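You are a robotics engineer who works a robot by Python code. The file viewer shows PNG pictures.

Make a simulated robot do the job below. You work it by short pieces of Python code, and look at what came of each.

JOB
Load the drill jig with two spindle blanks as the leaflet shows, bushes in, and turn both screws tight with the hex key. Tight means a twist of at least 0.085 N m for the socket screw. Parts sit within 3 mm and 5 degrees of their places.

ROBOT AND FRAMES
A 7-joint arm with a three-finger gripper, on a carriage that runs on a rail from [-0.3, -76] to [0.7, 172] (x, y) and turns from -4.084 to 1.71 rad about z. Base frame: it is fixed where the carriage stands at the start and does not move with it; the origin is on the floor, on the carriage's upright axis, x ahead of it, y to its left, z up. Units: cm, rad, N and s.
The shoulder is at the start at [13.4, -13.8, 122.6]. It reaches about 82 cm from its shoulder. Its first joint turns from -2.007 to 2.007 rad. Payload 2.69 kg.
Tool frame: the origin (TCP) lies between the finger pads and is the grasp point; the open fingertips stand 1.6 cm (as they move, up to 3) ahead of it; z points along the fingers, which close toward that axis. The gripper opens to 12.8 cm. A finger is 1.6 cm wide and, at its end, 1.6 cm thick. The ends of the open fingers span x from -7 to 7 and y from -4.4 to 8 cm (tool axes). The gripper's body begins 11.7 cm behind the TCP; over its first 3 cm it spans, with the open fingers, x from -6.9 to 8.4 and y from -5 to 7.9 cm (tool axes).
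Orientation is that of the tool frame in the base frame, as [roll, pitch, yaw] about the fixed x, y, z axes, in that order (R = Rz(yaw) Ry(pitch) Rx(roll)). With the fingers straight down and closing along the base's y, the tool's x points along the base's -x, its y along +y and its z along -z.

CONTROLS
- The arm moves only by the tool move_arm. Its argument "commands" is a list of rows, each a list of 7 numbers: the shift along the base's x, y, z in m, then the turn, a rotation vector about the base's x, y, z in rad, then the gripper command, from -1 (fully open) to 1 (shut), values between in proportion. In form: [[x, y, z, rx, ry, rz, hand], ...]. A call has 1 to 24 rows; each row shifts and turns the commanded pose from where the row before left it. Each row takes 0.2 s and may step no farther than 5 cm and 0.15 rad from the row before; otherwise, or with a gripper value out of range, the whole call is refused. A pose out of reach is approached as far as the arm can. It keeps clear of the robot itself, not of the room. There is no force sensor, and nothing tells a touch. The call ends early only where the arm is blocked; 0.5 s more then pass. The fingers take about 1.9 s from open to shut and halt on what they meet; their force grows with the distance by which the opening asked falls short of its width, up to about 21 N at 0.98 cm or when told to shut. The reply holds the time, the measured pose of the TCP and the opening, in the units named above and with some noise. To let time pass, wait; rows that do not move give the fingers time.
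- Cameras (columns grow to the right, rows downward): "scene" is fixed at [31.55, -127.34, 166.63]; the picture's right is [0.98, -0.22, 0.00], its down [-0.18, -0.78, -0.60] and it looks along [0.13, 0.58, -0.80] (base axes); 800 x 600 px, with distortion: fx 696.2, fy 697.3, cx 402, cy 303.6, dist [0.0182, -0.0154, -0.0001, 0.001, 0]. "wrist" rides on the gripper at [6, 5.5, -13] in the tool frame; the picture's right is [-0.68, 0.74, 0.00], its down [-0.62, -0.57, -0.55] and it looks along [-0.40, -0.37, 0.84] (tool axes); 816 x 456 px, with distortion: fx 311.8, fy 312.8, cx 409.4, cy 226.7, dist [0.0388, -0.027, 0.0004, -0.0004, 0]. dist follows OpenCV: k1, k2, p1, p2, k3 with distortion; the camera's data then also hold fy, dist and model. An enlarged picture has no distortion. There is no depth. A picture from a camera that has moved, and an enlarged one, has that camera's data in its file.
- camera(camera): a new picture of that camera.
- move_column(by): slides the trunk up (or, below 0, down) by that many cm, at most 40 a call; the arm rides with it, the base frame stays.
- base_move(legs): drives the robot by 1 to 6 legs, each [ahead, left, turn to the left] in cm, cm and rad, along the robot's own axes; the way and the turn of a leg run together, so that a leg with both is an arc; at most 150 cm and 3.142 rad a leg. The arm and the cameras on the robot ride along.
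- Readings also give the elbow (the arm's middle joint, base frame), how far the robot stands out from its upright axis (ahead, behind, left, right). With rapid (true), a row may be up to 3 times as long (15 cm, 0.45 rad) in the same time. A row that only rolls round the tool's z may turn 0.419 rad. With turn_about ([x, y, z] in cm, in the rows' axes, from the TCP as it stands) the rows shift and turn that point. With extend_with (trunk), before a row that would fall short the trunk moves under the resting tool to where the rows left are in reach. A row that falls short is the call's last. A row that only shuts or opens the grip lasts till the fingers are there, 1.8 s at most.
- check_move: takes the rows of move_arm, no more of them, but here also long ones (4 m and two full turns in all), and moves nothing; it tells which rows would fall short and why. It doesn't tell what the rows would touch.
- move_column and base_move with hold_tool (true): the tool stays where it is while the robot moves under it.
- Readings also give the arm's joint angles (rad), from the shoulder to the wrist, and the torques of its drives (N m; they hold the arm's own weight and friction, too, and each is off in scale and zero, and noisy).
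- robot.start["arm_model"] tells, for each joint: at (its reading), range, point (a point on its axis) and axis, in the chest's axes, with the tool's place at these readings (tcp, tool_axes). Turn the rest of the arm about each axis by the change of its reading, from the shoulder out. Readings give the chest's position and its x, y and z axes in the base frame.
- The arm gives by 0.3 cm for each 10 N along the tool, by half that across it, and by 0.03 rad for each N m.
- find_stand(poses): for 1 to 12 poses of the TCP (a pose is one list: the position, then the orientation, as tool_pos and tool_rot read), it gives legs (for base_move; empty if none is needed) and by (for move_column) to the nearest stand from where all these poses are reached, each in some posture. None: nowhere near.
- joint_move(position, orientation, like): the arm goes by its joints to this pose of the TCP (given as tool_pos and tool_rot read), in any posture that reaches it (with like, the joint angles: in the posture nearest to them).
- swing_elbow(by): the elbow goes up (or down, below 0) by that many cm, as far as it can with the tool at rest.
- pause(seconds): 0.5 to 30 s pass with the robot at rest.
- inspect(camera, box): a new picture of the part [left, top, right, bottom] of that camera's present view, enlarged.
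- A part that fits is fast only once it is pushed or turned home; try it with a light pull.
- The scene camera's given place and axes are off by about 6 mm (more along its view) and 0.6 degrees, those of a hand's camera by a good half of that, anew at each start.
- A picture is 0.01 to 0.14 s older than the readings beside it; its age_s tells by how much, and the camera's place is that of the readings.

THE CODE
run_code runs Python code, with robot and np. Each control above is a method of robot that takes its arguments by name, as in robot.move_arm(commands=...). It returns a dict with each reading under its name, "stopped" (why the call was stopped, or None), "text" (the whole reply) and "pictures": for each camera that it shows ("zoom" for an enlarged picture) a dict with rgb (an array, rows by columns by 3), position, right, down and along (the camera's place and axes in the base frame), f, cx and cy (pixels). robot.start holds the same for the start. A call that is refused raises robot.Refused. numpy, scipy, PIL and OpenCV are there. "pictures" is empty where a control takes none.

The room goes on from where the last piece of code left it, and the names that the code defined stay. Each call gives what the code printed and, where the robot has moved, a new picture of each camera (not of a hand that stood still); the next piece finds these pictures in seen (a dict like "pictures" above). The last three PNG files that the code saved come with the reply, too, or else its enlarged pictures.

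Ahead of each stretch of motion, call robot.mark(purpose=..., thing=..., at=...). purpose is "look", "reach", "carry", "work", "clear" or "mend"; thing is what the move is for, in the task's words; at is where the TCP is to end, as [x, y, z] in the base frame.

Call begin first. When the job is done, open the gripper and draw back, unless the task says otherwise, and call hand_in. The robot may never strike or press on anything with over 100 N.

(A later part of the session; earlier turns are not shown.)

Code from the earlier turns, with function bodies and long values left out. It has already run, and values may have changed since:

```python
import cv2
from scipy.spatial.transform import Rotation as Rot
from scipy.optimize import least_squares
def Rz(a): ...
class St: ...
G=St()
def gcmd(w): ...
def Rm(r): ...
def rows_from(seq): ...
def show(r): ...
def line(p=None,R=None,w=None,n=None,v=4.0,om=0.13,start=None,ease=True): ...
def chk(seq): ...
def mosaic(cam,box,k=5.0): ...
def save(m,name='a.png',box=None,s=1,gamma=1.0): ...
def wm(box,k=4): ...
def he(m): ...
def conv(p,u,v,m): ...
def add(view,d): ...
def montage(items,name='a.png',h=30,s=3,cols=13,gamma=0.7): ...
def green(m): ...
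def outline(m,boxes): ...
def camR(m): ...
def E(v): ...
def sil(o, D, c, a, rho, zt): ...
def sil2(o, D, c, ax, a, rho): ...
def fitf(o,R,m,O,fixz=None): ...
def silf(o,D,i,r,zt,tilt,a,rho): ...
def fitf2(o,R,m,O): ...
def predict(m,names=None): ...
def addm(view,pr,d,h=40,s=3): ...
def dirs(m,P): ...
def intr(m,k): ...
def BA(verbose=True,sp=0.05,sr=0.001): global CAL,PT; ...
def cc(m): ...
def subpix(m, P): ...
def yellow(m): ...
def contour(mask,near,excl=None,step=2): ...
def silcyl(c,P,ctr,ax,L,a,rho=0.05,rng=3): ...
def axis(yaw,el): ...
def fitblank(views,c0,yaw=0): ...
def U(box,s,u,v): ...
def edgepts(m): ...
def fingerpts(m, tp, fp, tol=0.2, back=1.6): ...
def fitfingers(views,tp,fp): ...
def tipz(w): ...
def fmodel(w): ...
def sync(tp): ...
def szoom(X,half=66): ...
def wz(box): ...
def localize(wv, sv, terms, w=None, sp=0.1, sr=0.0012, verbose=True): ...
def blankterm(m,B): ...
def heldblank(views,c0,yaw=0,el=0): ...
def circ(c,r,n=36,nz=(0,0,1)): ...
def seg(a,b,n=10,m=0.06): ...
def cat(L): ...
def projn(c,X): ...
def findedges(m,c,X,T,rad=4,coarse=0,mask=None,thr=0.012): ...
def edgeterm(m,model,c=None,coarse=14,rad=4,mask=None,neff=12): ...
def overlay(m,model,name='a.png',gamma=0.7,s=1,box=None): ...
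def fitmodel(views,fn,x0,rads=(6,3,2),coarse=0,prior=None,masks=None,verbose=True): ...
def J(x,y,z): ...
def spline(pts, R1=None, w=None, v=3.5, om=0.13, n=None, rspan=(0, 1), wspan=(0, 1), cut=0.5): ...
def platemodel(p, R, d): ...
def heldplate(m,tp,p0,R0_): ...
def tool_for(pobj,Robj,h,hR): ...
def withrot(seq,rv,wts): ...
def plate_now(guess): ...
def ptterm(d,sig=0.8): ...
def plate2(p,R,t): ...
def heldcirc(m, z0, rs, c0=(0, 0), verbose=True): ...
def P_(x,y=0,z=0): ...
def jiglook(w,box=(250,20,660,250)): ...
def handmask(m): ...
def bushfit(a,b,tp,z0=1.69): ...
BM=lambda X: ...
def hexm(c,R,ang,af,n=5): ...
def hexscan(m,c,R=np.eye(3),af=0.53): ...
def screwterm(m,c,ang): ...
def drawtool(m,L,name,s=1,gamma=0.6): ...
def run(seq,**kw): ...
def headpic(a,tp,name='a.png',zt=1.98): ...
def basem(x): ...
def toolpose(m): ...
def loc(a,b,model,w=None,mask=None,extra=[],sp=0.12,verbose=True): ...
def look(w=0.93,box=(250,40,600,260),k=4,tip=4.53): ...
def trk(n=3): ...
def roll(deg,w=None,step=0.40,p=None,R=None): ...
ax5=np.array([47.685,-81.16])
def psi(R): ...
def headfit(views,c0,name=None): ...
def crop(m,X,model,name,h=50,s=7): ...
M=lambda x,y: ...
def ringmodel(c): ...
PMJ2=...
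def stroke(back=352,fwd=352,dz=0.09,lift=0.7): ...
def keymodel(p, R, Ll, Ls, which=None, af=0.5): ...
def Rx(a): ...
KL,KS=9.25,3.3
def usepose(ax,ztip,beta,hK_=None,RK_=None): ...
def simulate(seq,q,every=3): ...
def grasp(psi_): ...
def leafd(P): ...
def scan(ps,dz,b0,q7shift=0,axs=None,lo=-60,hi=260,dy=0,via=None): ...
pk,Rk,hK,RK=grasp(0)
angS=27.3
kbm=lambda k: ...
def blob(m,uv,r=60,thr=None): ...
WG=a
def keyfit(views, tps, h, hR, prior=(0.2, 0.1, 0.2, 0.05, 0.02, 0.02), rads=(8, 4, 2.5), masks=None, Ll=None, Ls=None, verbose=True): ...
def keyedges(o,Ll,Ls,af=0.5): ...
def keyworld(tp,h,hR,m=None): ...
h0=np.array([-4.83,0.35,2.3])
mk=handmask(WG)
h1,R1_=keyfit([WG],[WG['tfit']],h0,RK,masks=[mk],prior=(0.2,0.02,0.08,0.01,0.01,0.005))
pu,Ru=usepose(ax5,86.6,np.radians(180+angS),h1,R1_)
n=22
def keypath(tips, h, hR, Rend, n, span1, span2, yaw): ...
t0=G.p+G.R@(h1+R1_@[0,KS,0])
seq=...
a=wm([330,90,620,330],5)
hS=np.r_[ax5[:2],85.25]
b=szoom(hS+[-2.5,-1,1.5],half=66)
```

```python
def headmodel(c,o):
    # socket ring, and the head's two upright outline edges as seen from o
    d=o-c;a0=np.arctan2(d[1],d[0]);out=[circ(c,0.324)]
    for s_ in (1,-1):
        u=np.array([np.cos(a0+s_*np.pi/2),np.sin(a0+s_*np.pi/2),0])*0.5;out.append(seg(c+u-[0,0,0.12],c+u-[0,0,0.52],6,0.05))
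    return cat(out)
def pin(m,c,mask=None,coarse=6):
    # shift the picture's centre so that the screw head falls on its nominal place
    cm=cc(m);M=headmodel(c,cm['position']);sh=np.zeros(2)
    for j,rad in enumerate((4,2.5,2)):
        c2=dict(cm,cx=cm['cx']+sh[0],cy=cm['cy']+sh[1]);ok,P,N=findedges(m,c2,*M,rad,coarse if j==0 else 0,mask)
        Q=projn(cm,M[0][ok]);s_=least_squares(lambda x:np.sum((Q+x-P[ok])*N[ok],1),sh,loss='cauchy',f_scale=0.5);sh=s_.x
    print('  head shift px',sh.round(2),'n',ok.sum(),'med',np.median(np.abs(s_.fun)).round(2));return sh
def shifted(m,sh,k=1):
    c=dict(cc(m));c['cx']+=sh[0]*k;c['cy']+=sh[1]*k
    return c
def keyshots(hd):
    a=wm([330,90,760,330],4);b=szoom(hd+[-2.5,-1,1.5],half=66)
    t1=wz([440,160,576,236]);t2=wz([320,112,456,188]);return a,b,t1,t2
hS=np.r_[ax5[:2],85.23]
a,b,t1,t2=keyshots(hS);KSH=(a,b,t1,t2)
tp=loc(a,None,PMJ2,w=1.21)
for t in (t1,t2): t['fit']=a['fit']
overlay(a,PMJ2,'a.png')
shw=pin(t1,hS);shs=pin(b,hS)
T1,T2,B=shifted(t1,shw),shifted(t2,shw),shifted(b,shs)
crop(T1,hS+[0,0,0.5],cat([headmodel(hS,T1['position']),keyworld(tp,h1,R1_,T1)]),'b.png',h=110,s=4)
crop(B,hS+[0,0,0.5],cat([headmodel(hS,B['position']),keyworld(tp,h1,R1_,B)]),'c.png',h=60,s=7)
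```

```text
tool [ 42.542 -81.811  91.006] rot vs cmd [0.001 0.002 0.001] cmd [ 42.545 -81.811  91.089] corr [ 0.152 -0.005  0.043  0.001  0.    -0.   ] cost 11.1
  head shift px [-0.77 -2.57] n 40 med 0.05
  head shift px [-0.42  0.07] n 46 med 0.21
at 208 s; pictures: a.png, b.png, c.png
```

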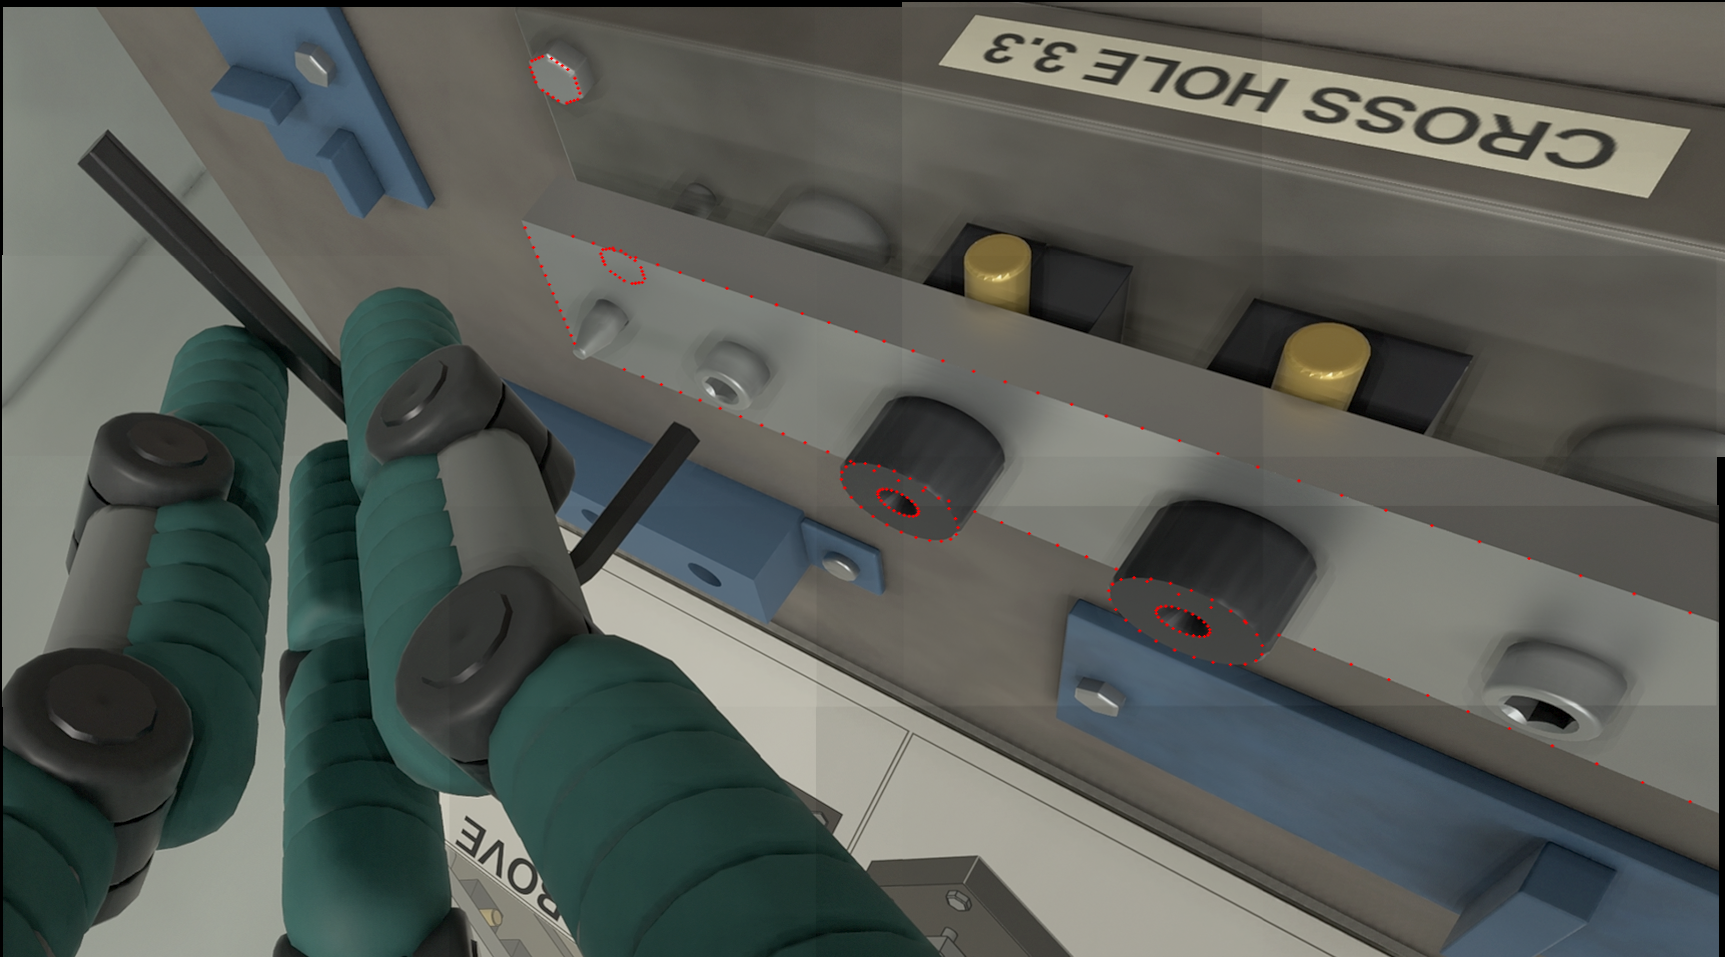

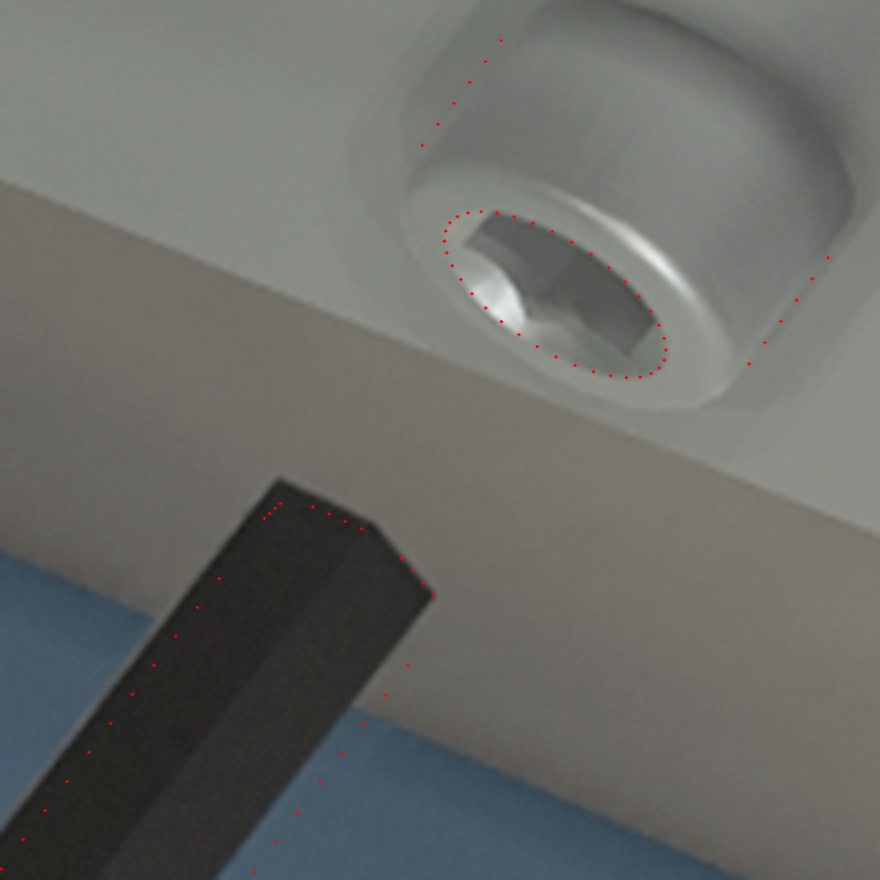

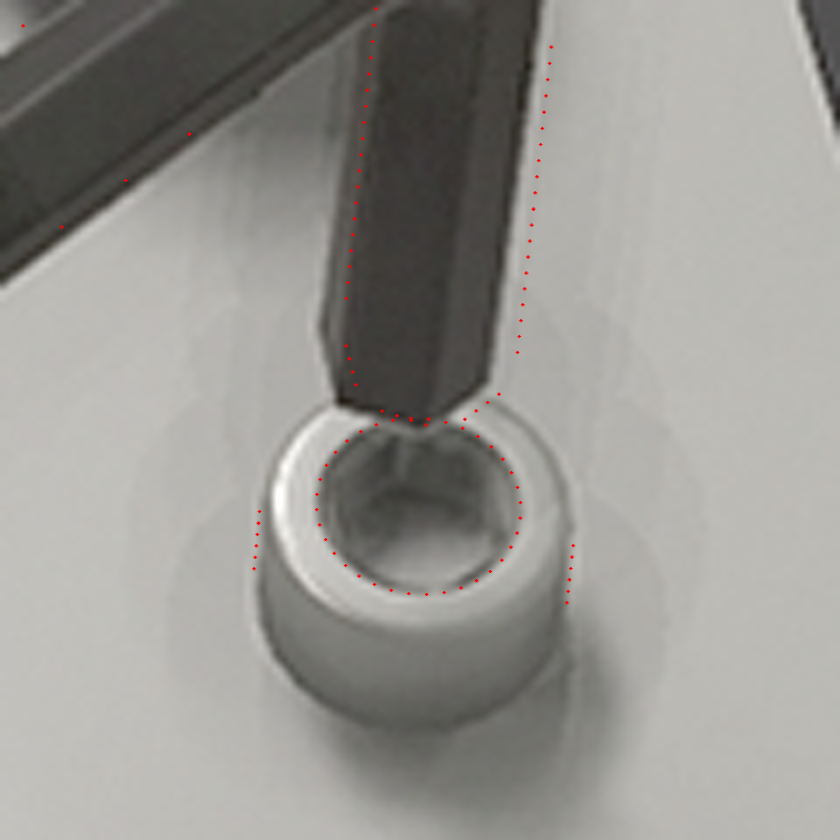

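```python
def keyedges2(o,Ll,Ls,part,af=0.5):
    rc=af/np.sqrt(3)*0.975;hx=[(rc*np.cos(k*np.pi/3),rc*np.sin(k*np.pi/3)) for k in range(7)];nf=[(np.cos((k+.5)*np.pi/3),np.sin((k+.5)*np.pi/3)) for k in range(6)];out=[];tag=[]
    vl=[nf[k][0]*o[1]+nf[k][1]*o[2]>0.25 for k in range(6)];vs=[nf[k][0]*o[0]+nf[k][1]*o[2]>0.25 for k in range(6)]
    for k in range(6):
        u,z=hx[k];u2,z2=hx[k+1]
        if 'L' in part:
            if vl[k]!=vl[k-1]:
                out.append(seg((-Ll+0.1,u,z),(-6.3 if 'w' in part else -6.9,u,z),14,0.02));tag+=[0]*14
                if 'w' not in part: out.append(seg((-2.6,u,z),(-1.3,u,z),8,0.02));tag+=[0]*8
            if vl[k]!=(o[0]<-Ll): out.append(seg((-Ll,u,z),(-Ll,u2,z2),4,0.25));tag+=[1]*4
        if 'S' in part:
            if vs[k]!=vs[k-1]: out.append(seg((u,Ls-(0.1 if 'i' not in part else 0.55),z),(u,1.45,z),16,0.02));tag+=[0]*16
            if vs[k]!=(o[1]>Ls) and 'i' not in part: out.append(seg((u,Ls,z),(u2,Ls,z2),5,0.22));tag+=[2]*5
    X,T=cat(out);return X,T,np.array(tag)
def keyfit2(views,parts,p0,R0k,free=True,rads=(7,4,2.5,2),pr=(0.5,0.5,0.5,0.1,0.1,0.1),verbose=True):
    # world pose of the key; the parameters shift its tip and turn it about the tip
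    x=np.zeros(8);t0=p0+R0k@[0,KS,0]
    def pose(x):
        R=E(x[3:6])@R0k;return t0+x[:3]-R@[0,KS+x[7],0],R
    for j,rad in enumerate(rads):
        V=[];p,R=pose(x)
        for m,part in zip(views,parts):
            c=cc(m);XL,TL,tag=keyedges2(R.T@(c['position']-p),KL+x[6],KS+x[7],part)
            ok,P,N=findedges(m,c,p+XL@R.T,TL@R.T,rad*(1.3 if 'w' in part else 0.8),0,None)
            XL=XL-np.outer(tag==1,[-x[6],0,0])-np.outer(tag==2,[0,x[7],0]);V.append((c,XL[ok],tag[ok],P[ok],N[ok]))
        def f(x):
            p,R=pose(x);r=[x/np.r_[pr,[0.2,0.2] if free else [1e-4,1e-4]]]
            for c,XL,tag,P,N in V: r.append(np.sum((projn(c,p+(XL+np.outer(tag==1,[-x[6],0,0])+np.outer(tag==2,[0,x[7],0]))@R.T)-P)*N,1))
            return np.concatenate(r)
        s_=least_squares(f,x,loss='cauchy',f_scale=0.7 if j else 2,x_scale='jac');x=s_.x
    p,R=pose(x);tip=t0+x[:3];ax=-R[:,1]
    if verbose: print('tip',tip.round(3),'lean(top x,y) deg',np.degrees(ax[:2]).round(2),'beta',(np.degrees(np.arctan2(-R[1,0],-R[0,0]))%360).round(2),'dL,dS',x[6:].round(3),'med',np.median(np.abs(s_.fun[8:])).round(2),[len(v[1]) for v in V])
    return p,R,tip,x[6:]
def kshow(m,p,R,part,dl=(0,0)):
    c=cc(m);XL,TL,_=keyedges2(R.T@(c['position']-p),KL+dl[0],KS+dl[1],part);return p+XL@R.T,TL@R.T
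pK,RKw,tip,dl=keyfit2([T1,T2,B],['Sw','Lw','LS'],tp[0]+tp[1]@h1,tp[1]@R1_)
print('tip-head',tip-hS,'in tool',tp[1].T@(pK-tp[0]),tp[1].T@(tip-tp[0]),Rot.from_matrix(tp[1].T@RKw@RK.T).as_rotvec())
overlay(T1,kshow(T1,pK,RKw,'Sw',dl),'a.png',s=1.6);overlay(T2,kshow(T2,pK,RKw,'Lw',dl),'b.png',s=1.6);overlay(B,kshow(B,pK,RKw,'LS',dl),'c.png',s=3,box=(180,160,620,480))
```

```text
tip [ 47.591 -81.156  86.162] lean(top x,y) deg [ 0.48 -1.23] beta 207.67 dL,dS [-0.055  0.012] med 0.14 [47, 38, 98]
tip-head [-0.094  0.004  0.932] in tool [-4.765  0.306  2.378] [-4.768  3.134  4.102] [ 0.024 -0.001  0.   ]
at 208 s; pictures: a.png, b.png, c.png
```

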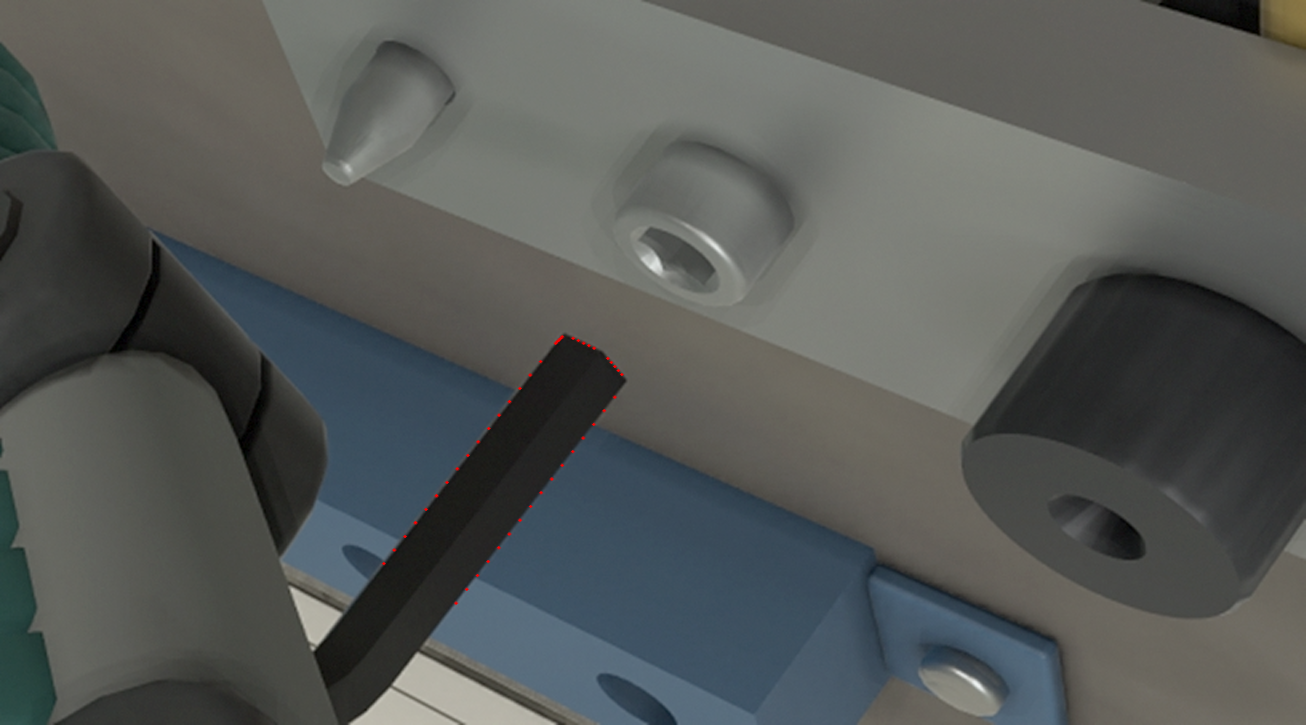

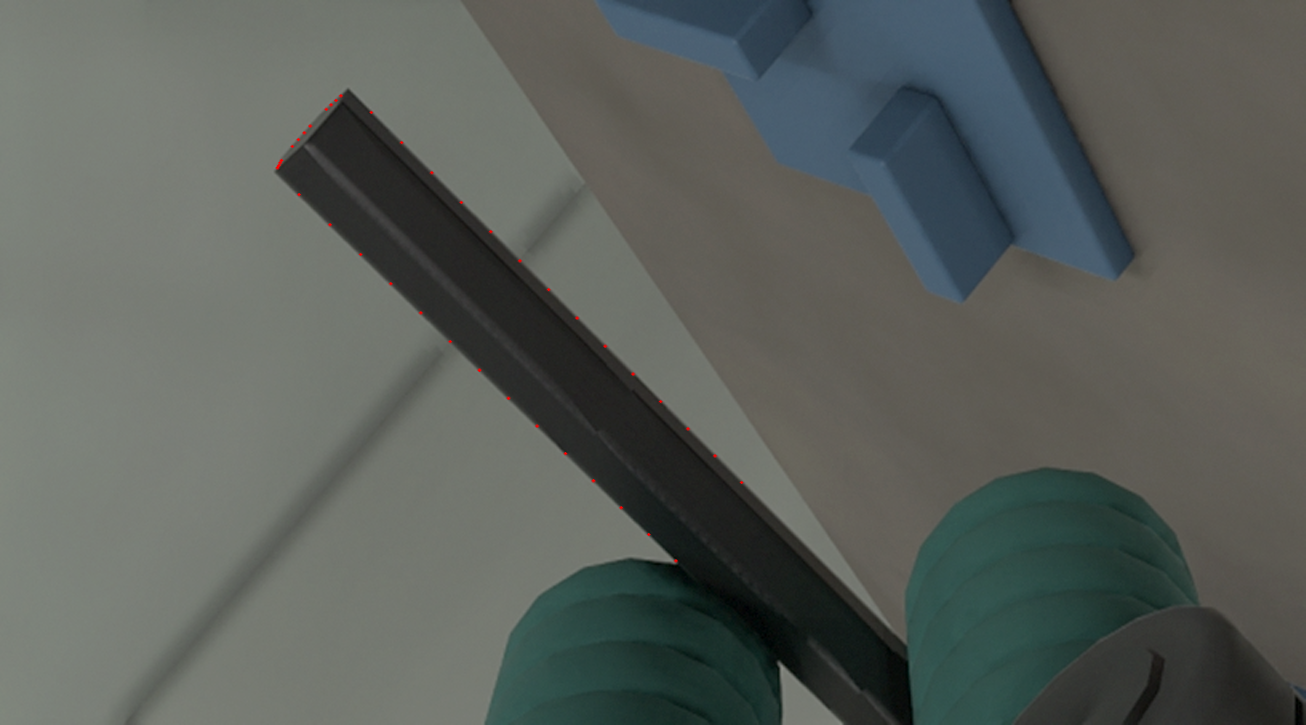

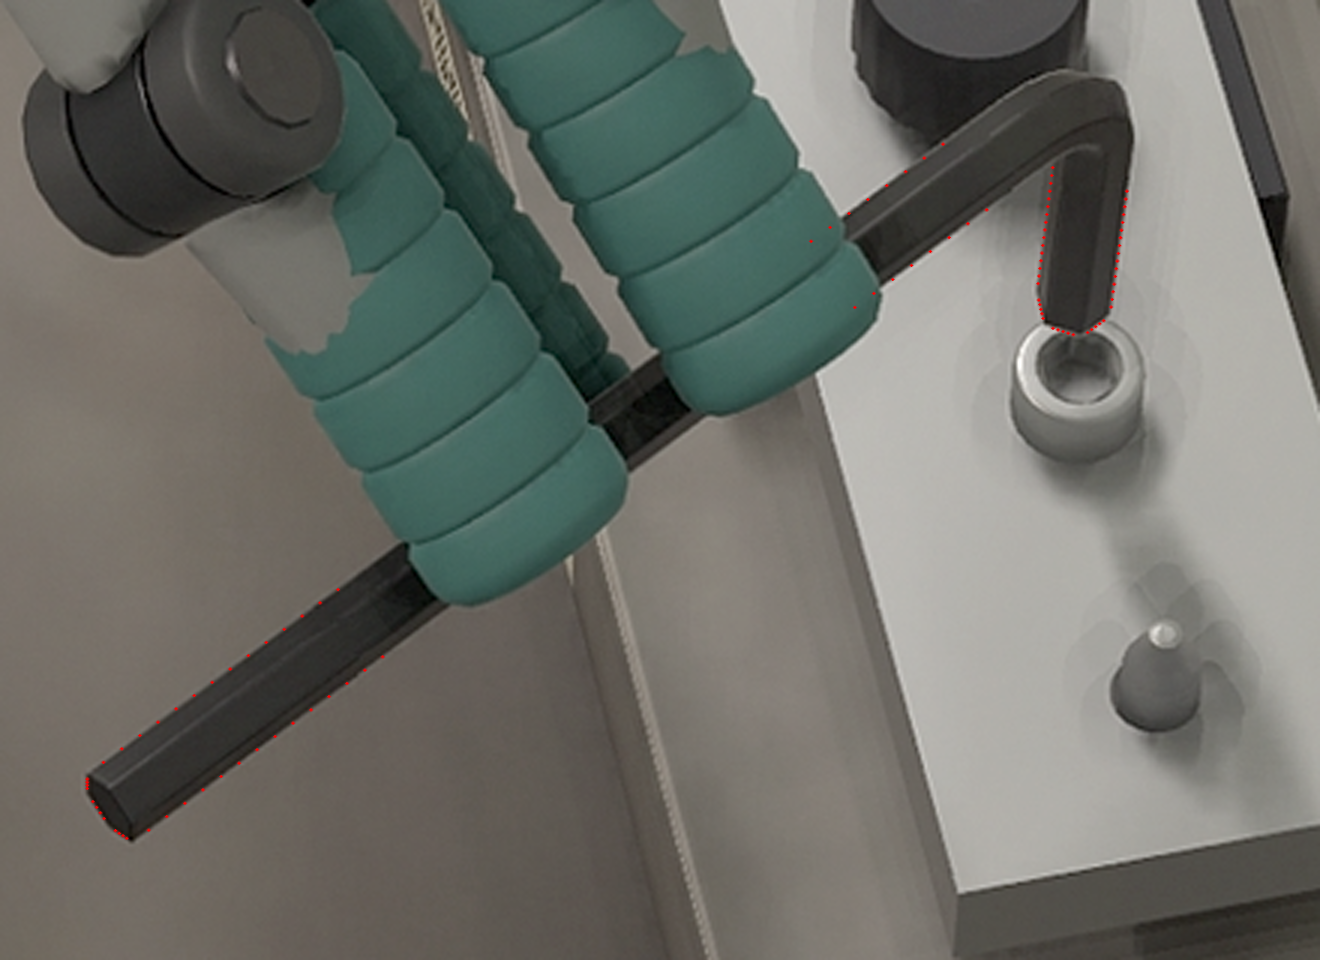

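```python
KL+=dl[0];KS+=dl[1];print(KL,KS)
hT,RT=tp[1].T@(pK-tp[0]),tp[1].T@RKw     # key in the true tool frame
hC,RC=G.R.T@(pK-G.p),G.R.T@RKw            # key in the commanded frame
def meas(hd,part='',show=True):
    global tp,pK,RKw,tip,hC,RC,T1,T2,B,AA
    a,b,t1,t2=keyshots(hd);AA=a
    tp=loc(a,None,PMJ2,w=1.21)
    for t in (t1,t2): t['fit']=a['fit']
    pk0,Rk0=tp[0]+tp[1]@hT,tp[1]@RT
    def kmask(m):
        c=cc(m);X=np.array([pk0+Rk0@[0.29*np.cos(k*np.pi/3)*1.25,y,0.29*np.sin(k*np.pi/3)*1.25] for k in range(6) for y in (0.5,min(KS+0.05,pk0[2]-hd[2]+0.02))])
        mk=np.zeros(m['rgb'].shape[:2],np.uint8);cv2.fillConvexPoly(mk,cv2.convexHull(projn(c,X).astype(np.int32)),1);return mk>0
    shw=pin(t1,hd,kmask(t1),coarse=4);shs=pin(b,hd,kmask(b),coarse=2)
    T1,T2,B=shifted(t1,shw),shifted(t2,shw),shifted(b,shs)
    pK,RKw,tip,_=keyfit2([T1,T2,B],['Sw'+part,'Lw','LS'+part],pk0,Rk0,free=False)
    print('tip-head',(tip-hd).round(3),'| in tool: origin',(tp[1].T@(pK-tp[0])-hT).round(3),'tip',(tp[1].T@(tip-tp[0])-hT-RT@[0,KS,0]).round(3),'turn (key axes) deg',np.degrees(Rot.from_matrix(RT.T@tp[1].T@RKw).as_rotvec()).round(2))
    hC,RC=G.R.T@(pK-G.p),G.R.T@RKw
    if show:
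        crop(T1,hd+[0,0,0.2],cat([headmodel(hd,T1['position']),kshow(T1,pK,RKw,'Sw'+part)]),'a.png',h=90,s=4)
        crop(B,hd+[0,0,0.3],cat([headmodel(hd,B['position']),kshow(B,pK,RKw,'LS'+part)]),'b.png',h=50,s=7)
robot.mark(purpose='carry',thing='hex key into the socket screw',at=[float(v) for v in usepose(ax5,84.95,np.radians(180+angS),hC,RC)[0]])
p,R=usepose(hS,hS[2]+0.22,np.radians(180+angS),hC,RC)
r=run([(p+[0,0,0.35],R,0.0),(p,R,0.0)])
meas(hS)
```

```text
9.195230827494873 3.312338143436197
t 208.7 pos [ 42.55 -81.62  90.3 ] cmd [ 42.595 -81.677  90.348] drot [-0.001  0.001 -0.001] w 1.21 stopped None
  q [-1.414  1.417  0.822  2.468 -2.482  1.297  1.356] tau [ -0.47  -0.77 -12.59  -0.16   0.38   1.61   0.03] elbow [31.5, -60.23, 128.49] chest [-0.24, -75.87, 111.45]
tool [ 42.57  -81.762  90.373] rot vs cmd [-0.002  0.    -0.001] cmd [ 42.595 -81.677  90.348] corr [ 0.052 -0.192  0.048 -0.001  0.001  0.   ] cost 11.9
  head shift px [-0.33 -2.62] n 37 med 0.05
  head shift px [-0.47 -0.72] n 25 med 0.23
tip [ 47.668 -81.271  85.574] lean(top x,y) deg [-0.15  0.21] beta 207.08 dL,dS [-0. -0.] med 0.11 [47, 39, 98]
tip-head [-0.017 -0.111  0.344] | in tool: origin [ 0.006 -0.008 -0.007] tip [ 0.003 -0.009 -0.004] turn (key axes) deg [-0.05  0.12 -0.04]
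at 209 s; pictures: scene, wrist, a.png, b.png
```

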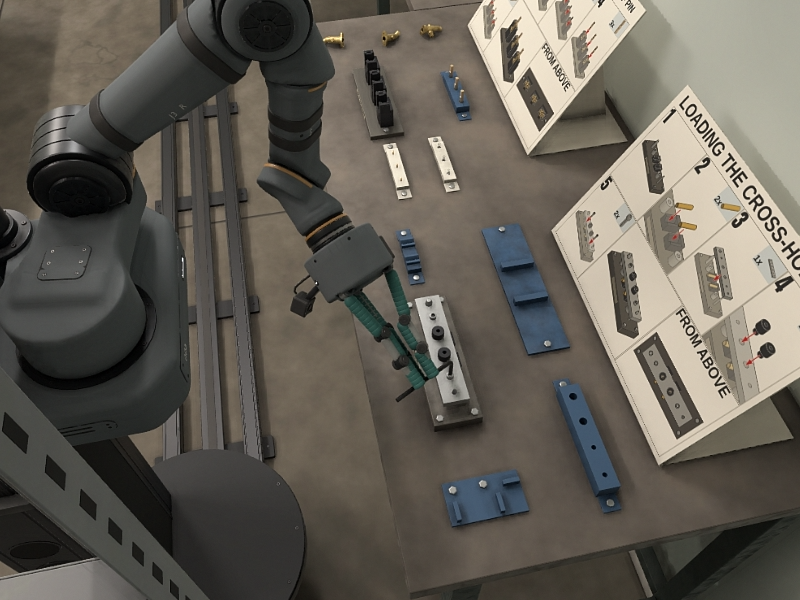

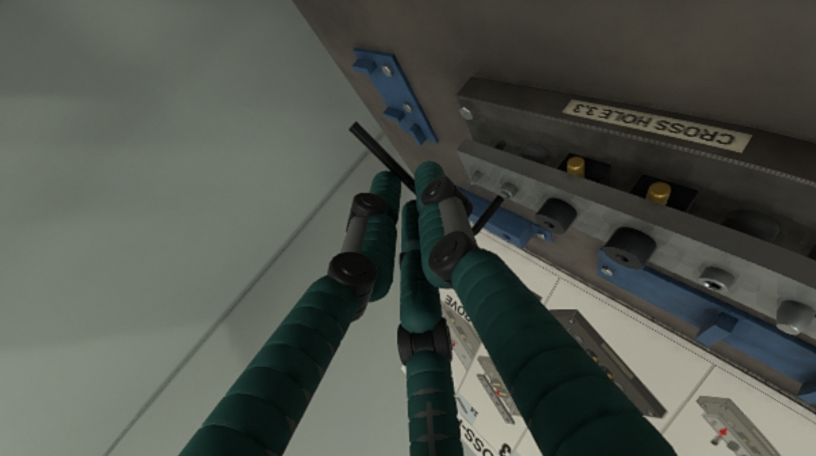

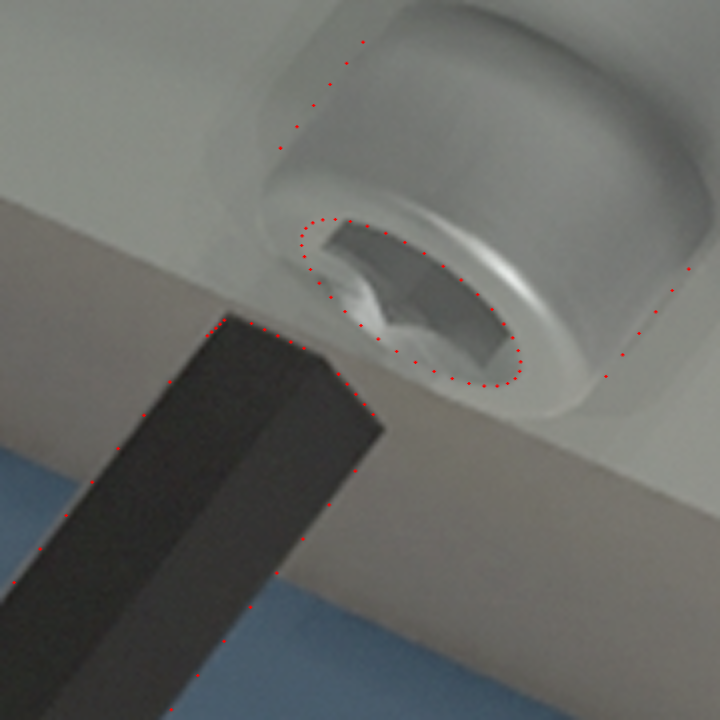

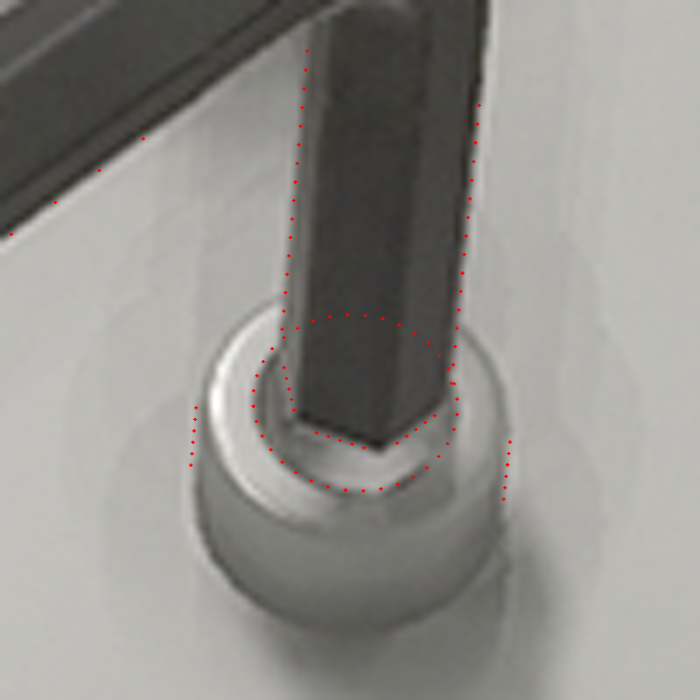

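```python
SHS={'S':np.array([-0.42,0.07])}
def meas(hd,name,part='',show=True):
    global tp,pK,RKw,tip,hC,RC,T1,T2,B,AA
    a,b,t1,t2=keyshots(hd);AA=a
    tp=loc(a,None,PMJ2,w=1.21)
    for t in (t1,t2): t['fit']=a['fit']
    pk0,Rk0=tp[0]+tp[1]@hT,tp[1]@RT
    def kmask(m):
        c=cc(m);X=np.array([pk0+Rk0@[0.29*np.cos(k*np.pi/3)*1.25,y,0.29*np.sin(k*np.pi/3)*1.25] for k in range(6) for y in (0.5,min(KS+0.05,pk0[2]-hd[2]+0.02))])
        mk=np.zeros(m['rgb'].shape[:2],np.uint8);cv2.fillConvexPoly(mk,cv2.convexHull(projn(c,X).astype(np.int32)),1);return mk>0
    shw=pin(t1,hd,kmask(t1),coarse=4) if part=='' else SHS['w']
    SHS['w']=shw
    T1,T2,B=shifted(t1,shw),shifted(t2,shw),shifted(b,SHS[name])
    pK,RKw,tip,_=keyfit2([T1,T2,B],['Sw'+part,'Lw','LS'+part],pk0,Rk0,free=False)
    print('tip-head',(tip-hd).round(3),'| in tool: origin',(tp[1].T@(pK-tp[0])-hT).round(3),'tip',(tp[1].T@(tip-tp[0])-hT-RT@[0,KS,0]).round(3),'turn (key axes) deg',np.degrees(Rot.from_matrix(RT.T@tp[1].T@RKw).as_rotvec()).round(2))
    hC,RC=G.R.T@(pK-G.p),G.R.T@RKw
    if show:
        crop(T1,hd+[0,0,0.2],cat([headmodel(hd,T1['position']),kshow(T1,pK,RKw,'Sw'+part)]),'a.png',h=90,s=4)
        crop(B,hd+[0,0,0.3],cat([headmodel(hd,B['position']),kshow(B,pK,RKw,'LS'+part)]),'b.png',h=50,s=7)
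meas(hS,'S',show=False)
dv=hS-tip;dv[2]=-0.2
r=run([(G.p+dv,G.R,0.0)])
meas(hS,'S')
```

```text
tool [ 42.57  -81.761  90.373] rot vs cmd [-0.002  0.    -0.001] cmd [ 42.595 -81.677  90.348] corr [ 0.052 -0.191  0.048 -0.001  0.001  0.   ] cost 11.3
  head shift px [-0.27 -2.62] n 37 med 0.05
tip [ 47.667 -81.271  85.576] lean(top x,y) deg [-0.21  0.37] beta 207.06 dL,dS [-0. -0.] med 0.15 [47, 38, 98]
tip-head [-0.018 -0.111  0.346] | in tool: origin [ 0.006 -0.004 -0.016] tip [ 0.004 -0.01  -0.005] turn (key axes) deg [-0.21  0.14 -0.03]
t 209.1 pos [ 42.62 -81.5   90.12] cmd [ 42.613 -81.566  90.148] drot [-0.001  0.002 -0.001] w 1.21 stopped None
  q [-1.415  1.415  0.831  2.464 -2.48   1.299  1.36 ] tau [ -0.58  -0.93 -12.69   0.11   0.46   1.63   0.05] elbow [31.57, -60.14, 128.42] chest [-0.22, -75.85, 111.45]
tool [ 42.6   -81.668  90.149] rot vs cmd [-0.002  0.    -0.001] cmd [ 42.613 -81.566  90.148] corr [-0.012 -0.088  0.085 -0.     0.001  0.   ] cost 9.7
  head shift px [-0.29 -2.68] n 20 med 0.18
tip [ 47.704 -81.184  85.35 ] lean(top x,y) deg [-0.16  0.21] beta 207.07 dL,dS [ 0. -0.] med 0.15 [47, 38, 99]
tip-head [ 0.019 -0.024  0.12 ] | in tool: origin [ 0.003 -0.01  -0.002] tip [-0.    -0.012  0.   ] turn (key axes) deg [-0.05  0.09 -0.06]
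at 209 s; pictures: scene, wrist, a.png, b.png
```

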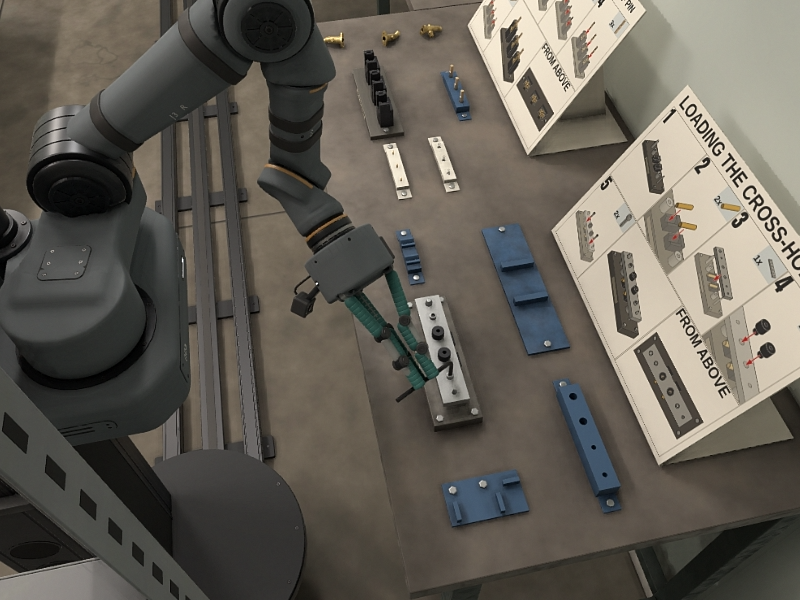

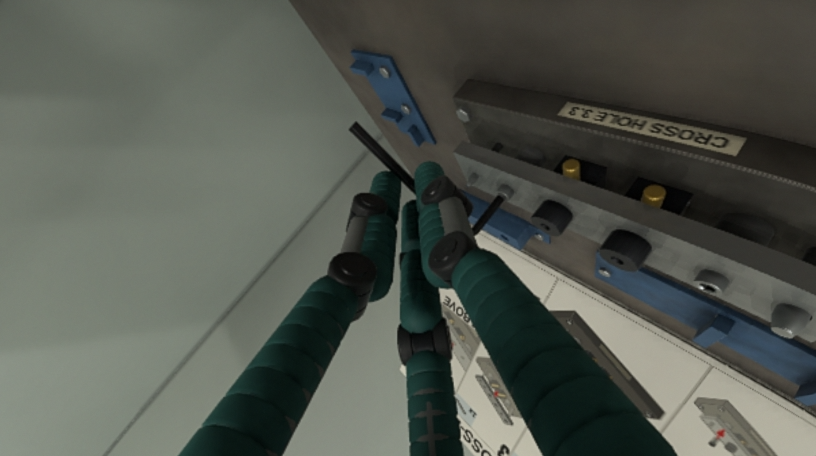

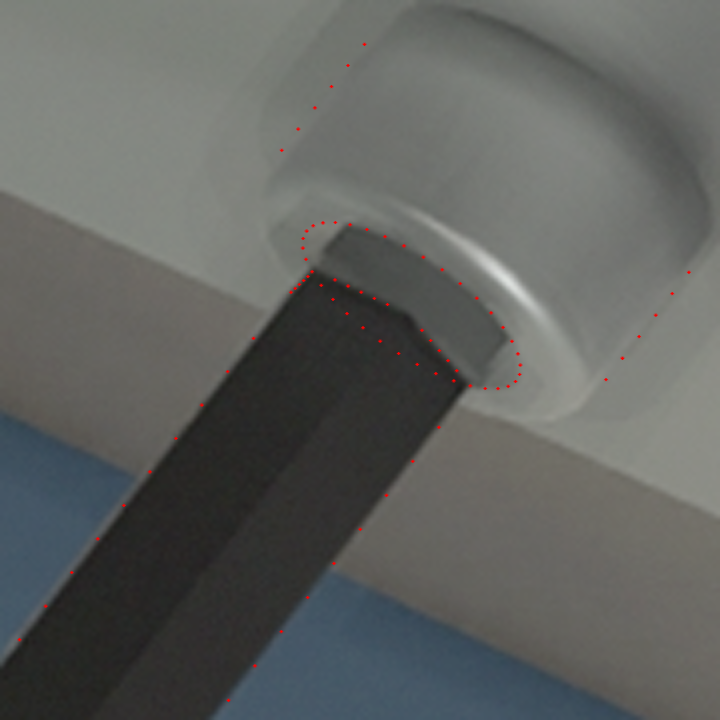

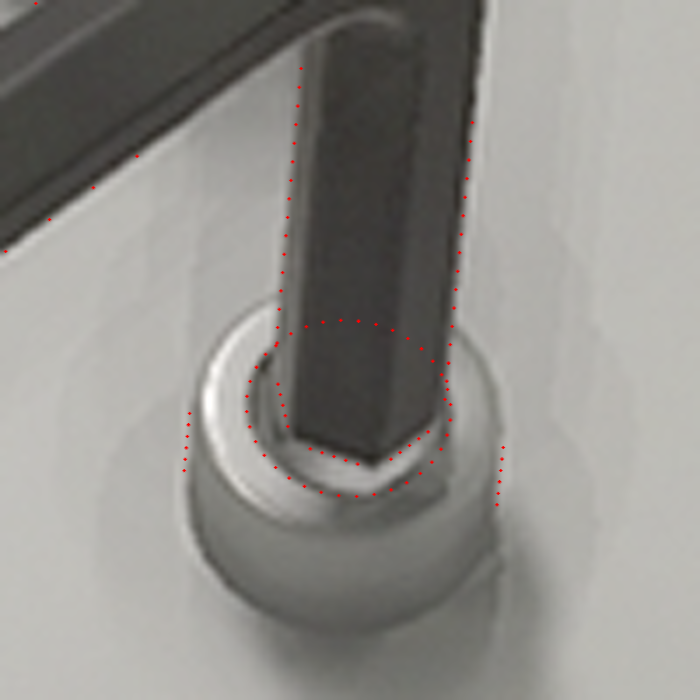

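```python
p=G.p+[-0.02,0.02,0]
r=run([(p-[0,0,0.16],G.R,0.0),(p-[0,0,0.29],G.R,0.0),(p-[0,0,0.41],G.R,0.0)])
meas(hS,'S','i')
```

```text
t 210.1 pos [ 42.55 -81.43  89.66] cmd [ 42.593 -81.546  89.738] drot [-0.001  0.002 -0.001] w 1.21 stopped None
  q [-1.415  1.417  0.846  2.457 -2.487  1.304  1.367] tau [ -0.36  -0.6  -12.44  -0.02   0.42   1.78   0.09] elbow [31.77, -60.08, 127.91] chest [-0.24, -75.85, 111.45]
tool [ 42.6   -81.635  89.726] rot vs cmd [-0.002  0.002 -0.001] cmd [ 42.593 -81.546  89.738] corr [ 0.241 -0.107  0.113 -0.001  0.     0.   ] cost 11.1
tip [ 47.709 -81.159  84.915] lean(top x,y) deg [-0.12  0.25] beta 207.15 dL,dS [0. 0.] med 0.15 [32, 38, 84]
tip-head [ 0.024  0.001 -0.315] | in tool: origin [-0.002 -0.011  0.009] tip [-0.006 -0.014  0.014] turn (key axes) deg [-0.1   0.02 -0.07]
at 210 s; pictures: scene, wrist, a.png, b.png
```

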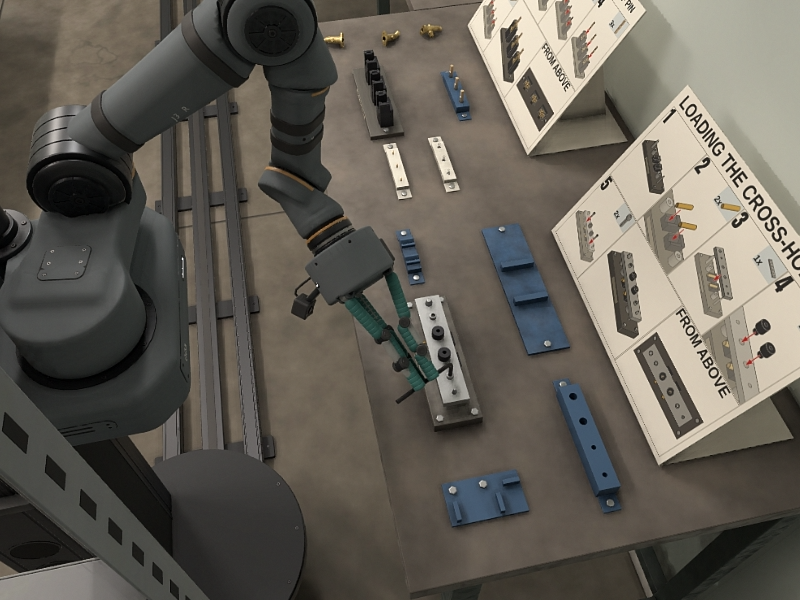

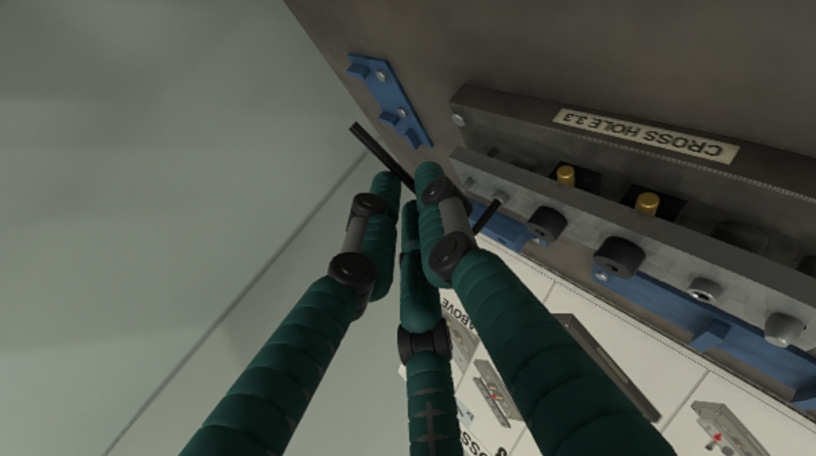

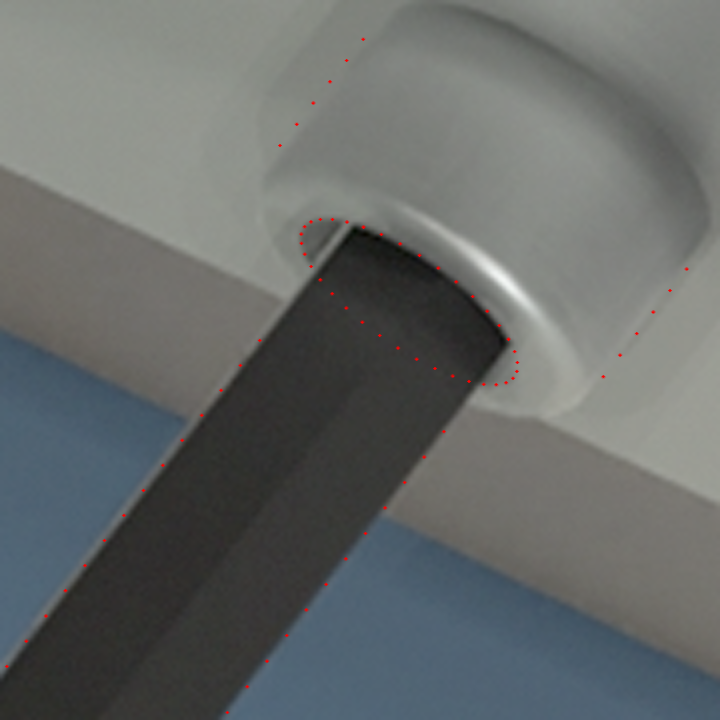

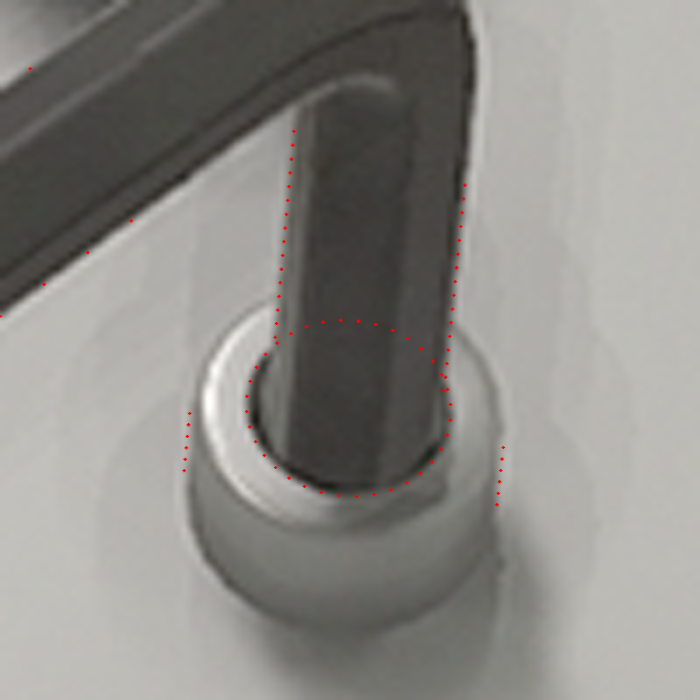

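```python
def tauavg(n=25):
    T_=[];Q=[];P=[]
    for i in range(n):
        r=robot.camera(camera='wrist')
        if 'joint torques' not in r: print(r.keys());return None
        T_.append(r['joint torques']);Q.append(r['joint angles']);P.append(r['tool_pos'])
    print('tau',np.mean(T_,0).round(3),'sd',np.std(T_,0).round(3),'pos',np.mean(P,0).round(3),'t',r['time_s']);return np.mean(T_,0),np.mean(Q,0),np.mean(P,0)
LOG=[]
t_=tauavg()
def turn(deg,hd,n=None,dp=np.zeros(3)):
    n=n or max(1,int(np.ceil(abs(deg)/5)));c=TC.copy();out=[]
    for s_ in np.arange(1,n+1)/n:
        Q=Rz(-np.radians(deg)*s_);out.append((c+Q@(G.p-c)+dp*s_+[0,0,-0.1*deg/360*s_],Q@G.R,0.0))
    return out
TC=tip.copy()   # the key's tip in the commanded frame
bcmd=207.15
robot.mark(purpose='work',thing='socket screw, with the hex key',at=[float(v) for v in turn(40,hS)[-1][0]])
r=run(turn(4,hS));bcmd-=4
meas(hS,'S','i');t_=tauavg();print('cmd beta',bcmd)
```

```text
dict_keys(['stopped', 'text', 'taken', 'pictures'])
t 210.7 pos [ 42.5  -81.22  89.71] cmd [ 42.578 -81.188  89.736] drot [-0.003  0.004 -0.002] w 1.21 stopped None
  q [-1.389  1.342  0.848  2.41  -2.337  1.26   1.342] tau [ -0.55  -1.05 -12.21   0.08   0.31   1.7    0.07] elbow [32.19, -59.17, 127.57] chest [-0.2, -75.82, 111.45]
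tool [ 42.57  -81.287  89.716] rot vs cmd [-0.003  0.004 -0.001] cmd [ 42.578 -81.188  89.736] corr [ 0.036 -0.107  0.03   0.001  0.001 -0.   ] cost 10.4
tip [ 47.698 -81.159  84.902] lean(top x,y) deg [-0.02  0.09] beta 203.25 dL,dS [-0.  0.] med 0.14 [32, 37, 84]
tip-head [ 0.013  0.001 -0.328] | in tool: origin [-0.009 -0.021  0.007] tip [-0.022 -0.018  0.002] turn (key axes) deg [ 0.09 -0.06 -0.22]
dict_keys(['stopped', 'text', 'taken', 'pictures'])
cmd beta 203.15
at 211 s; pictures: scene, wrist, a.png, b.png
```

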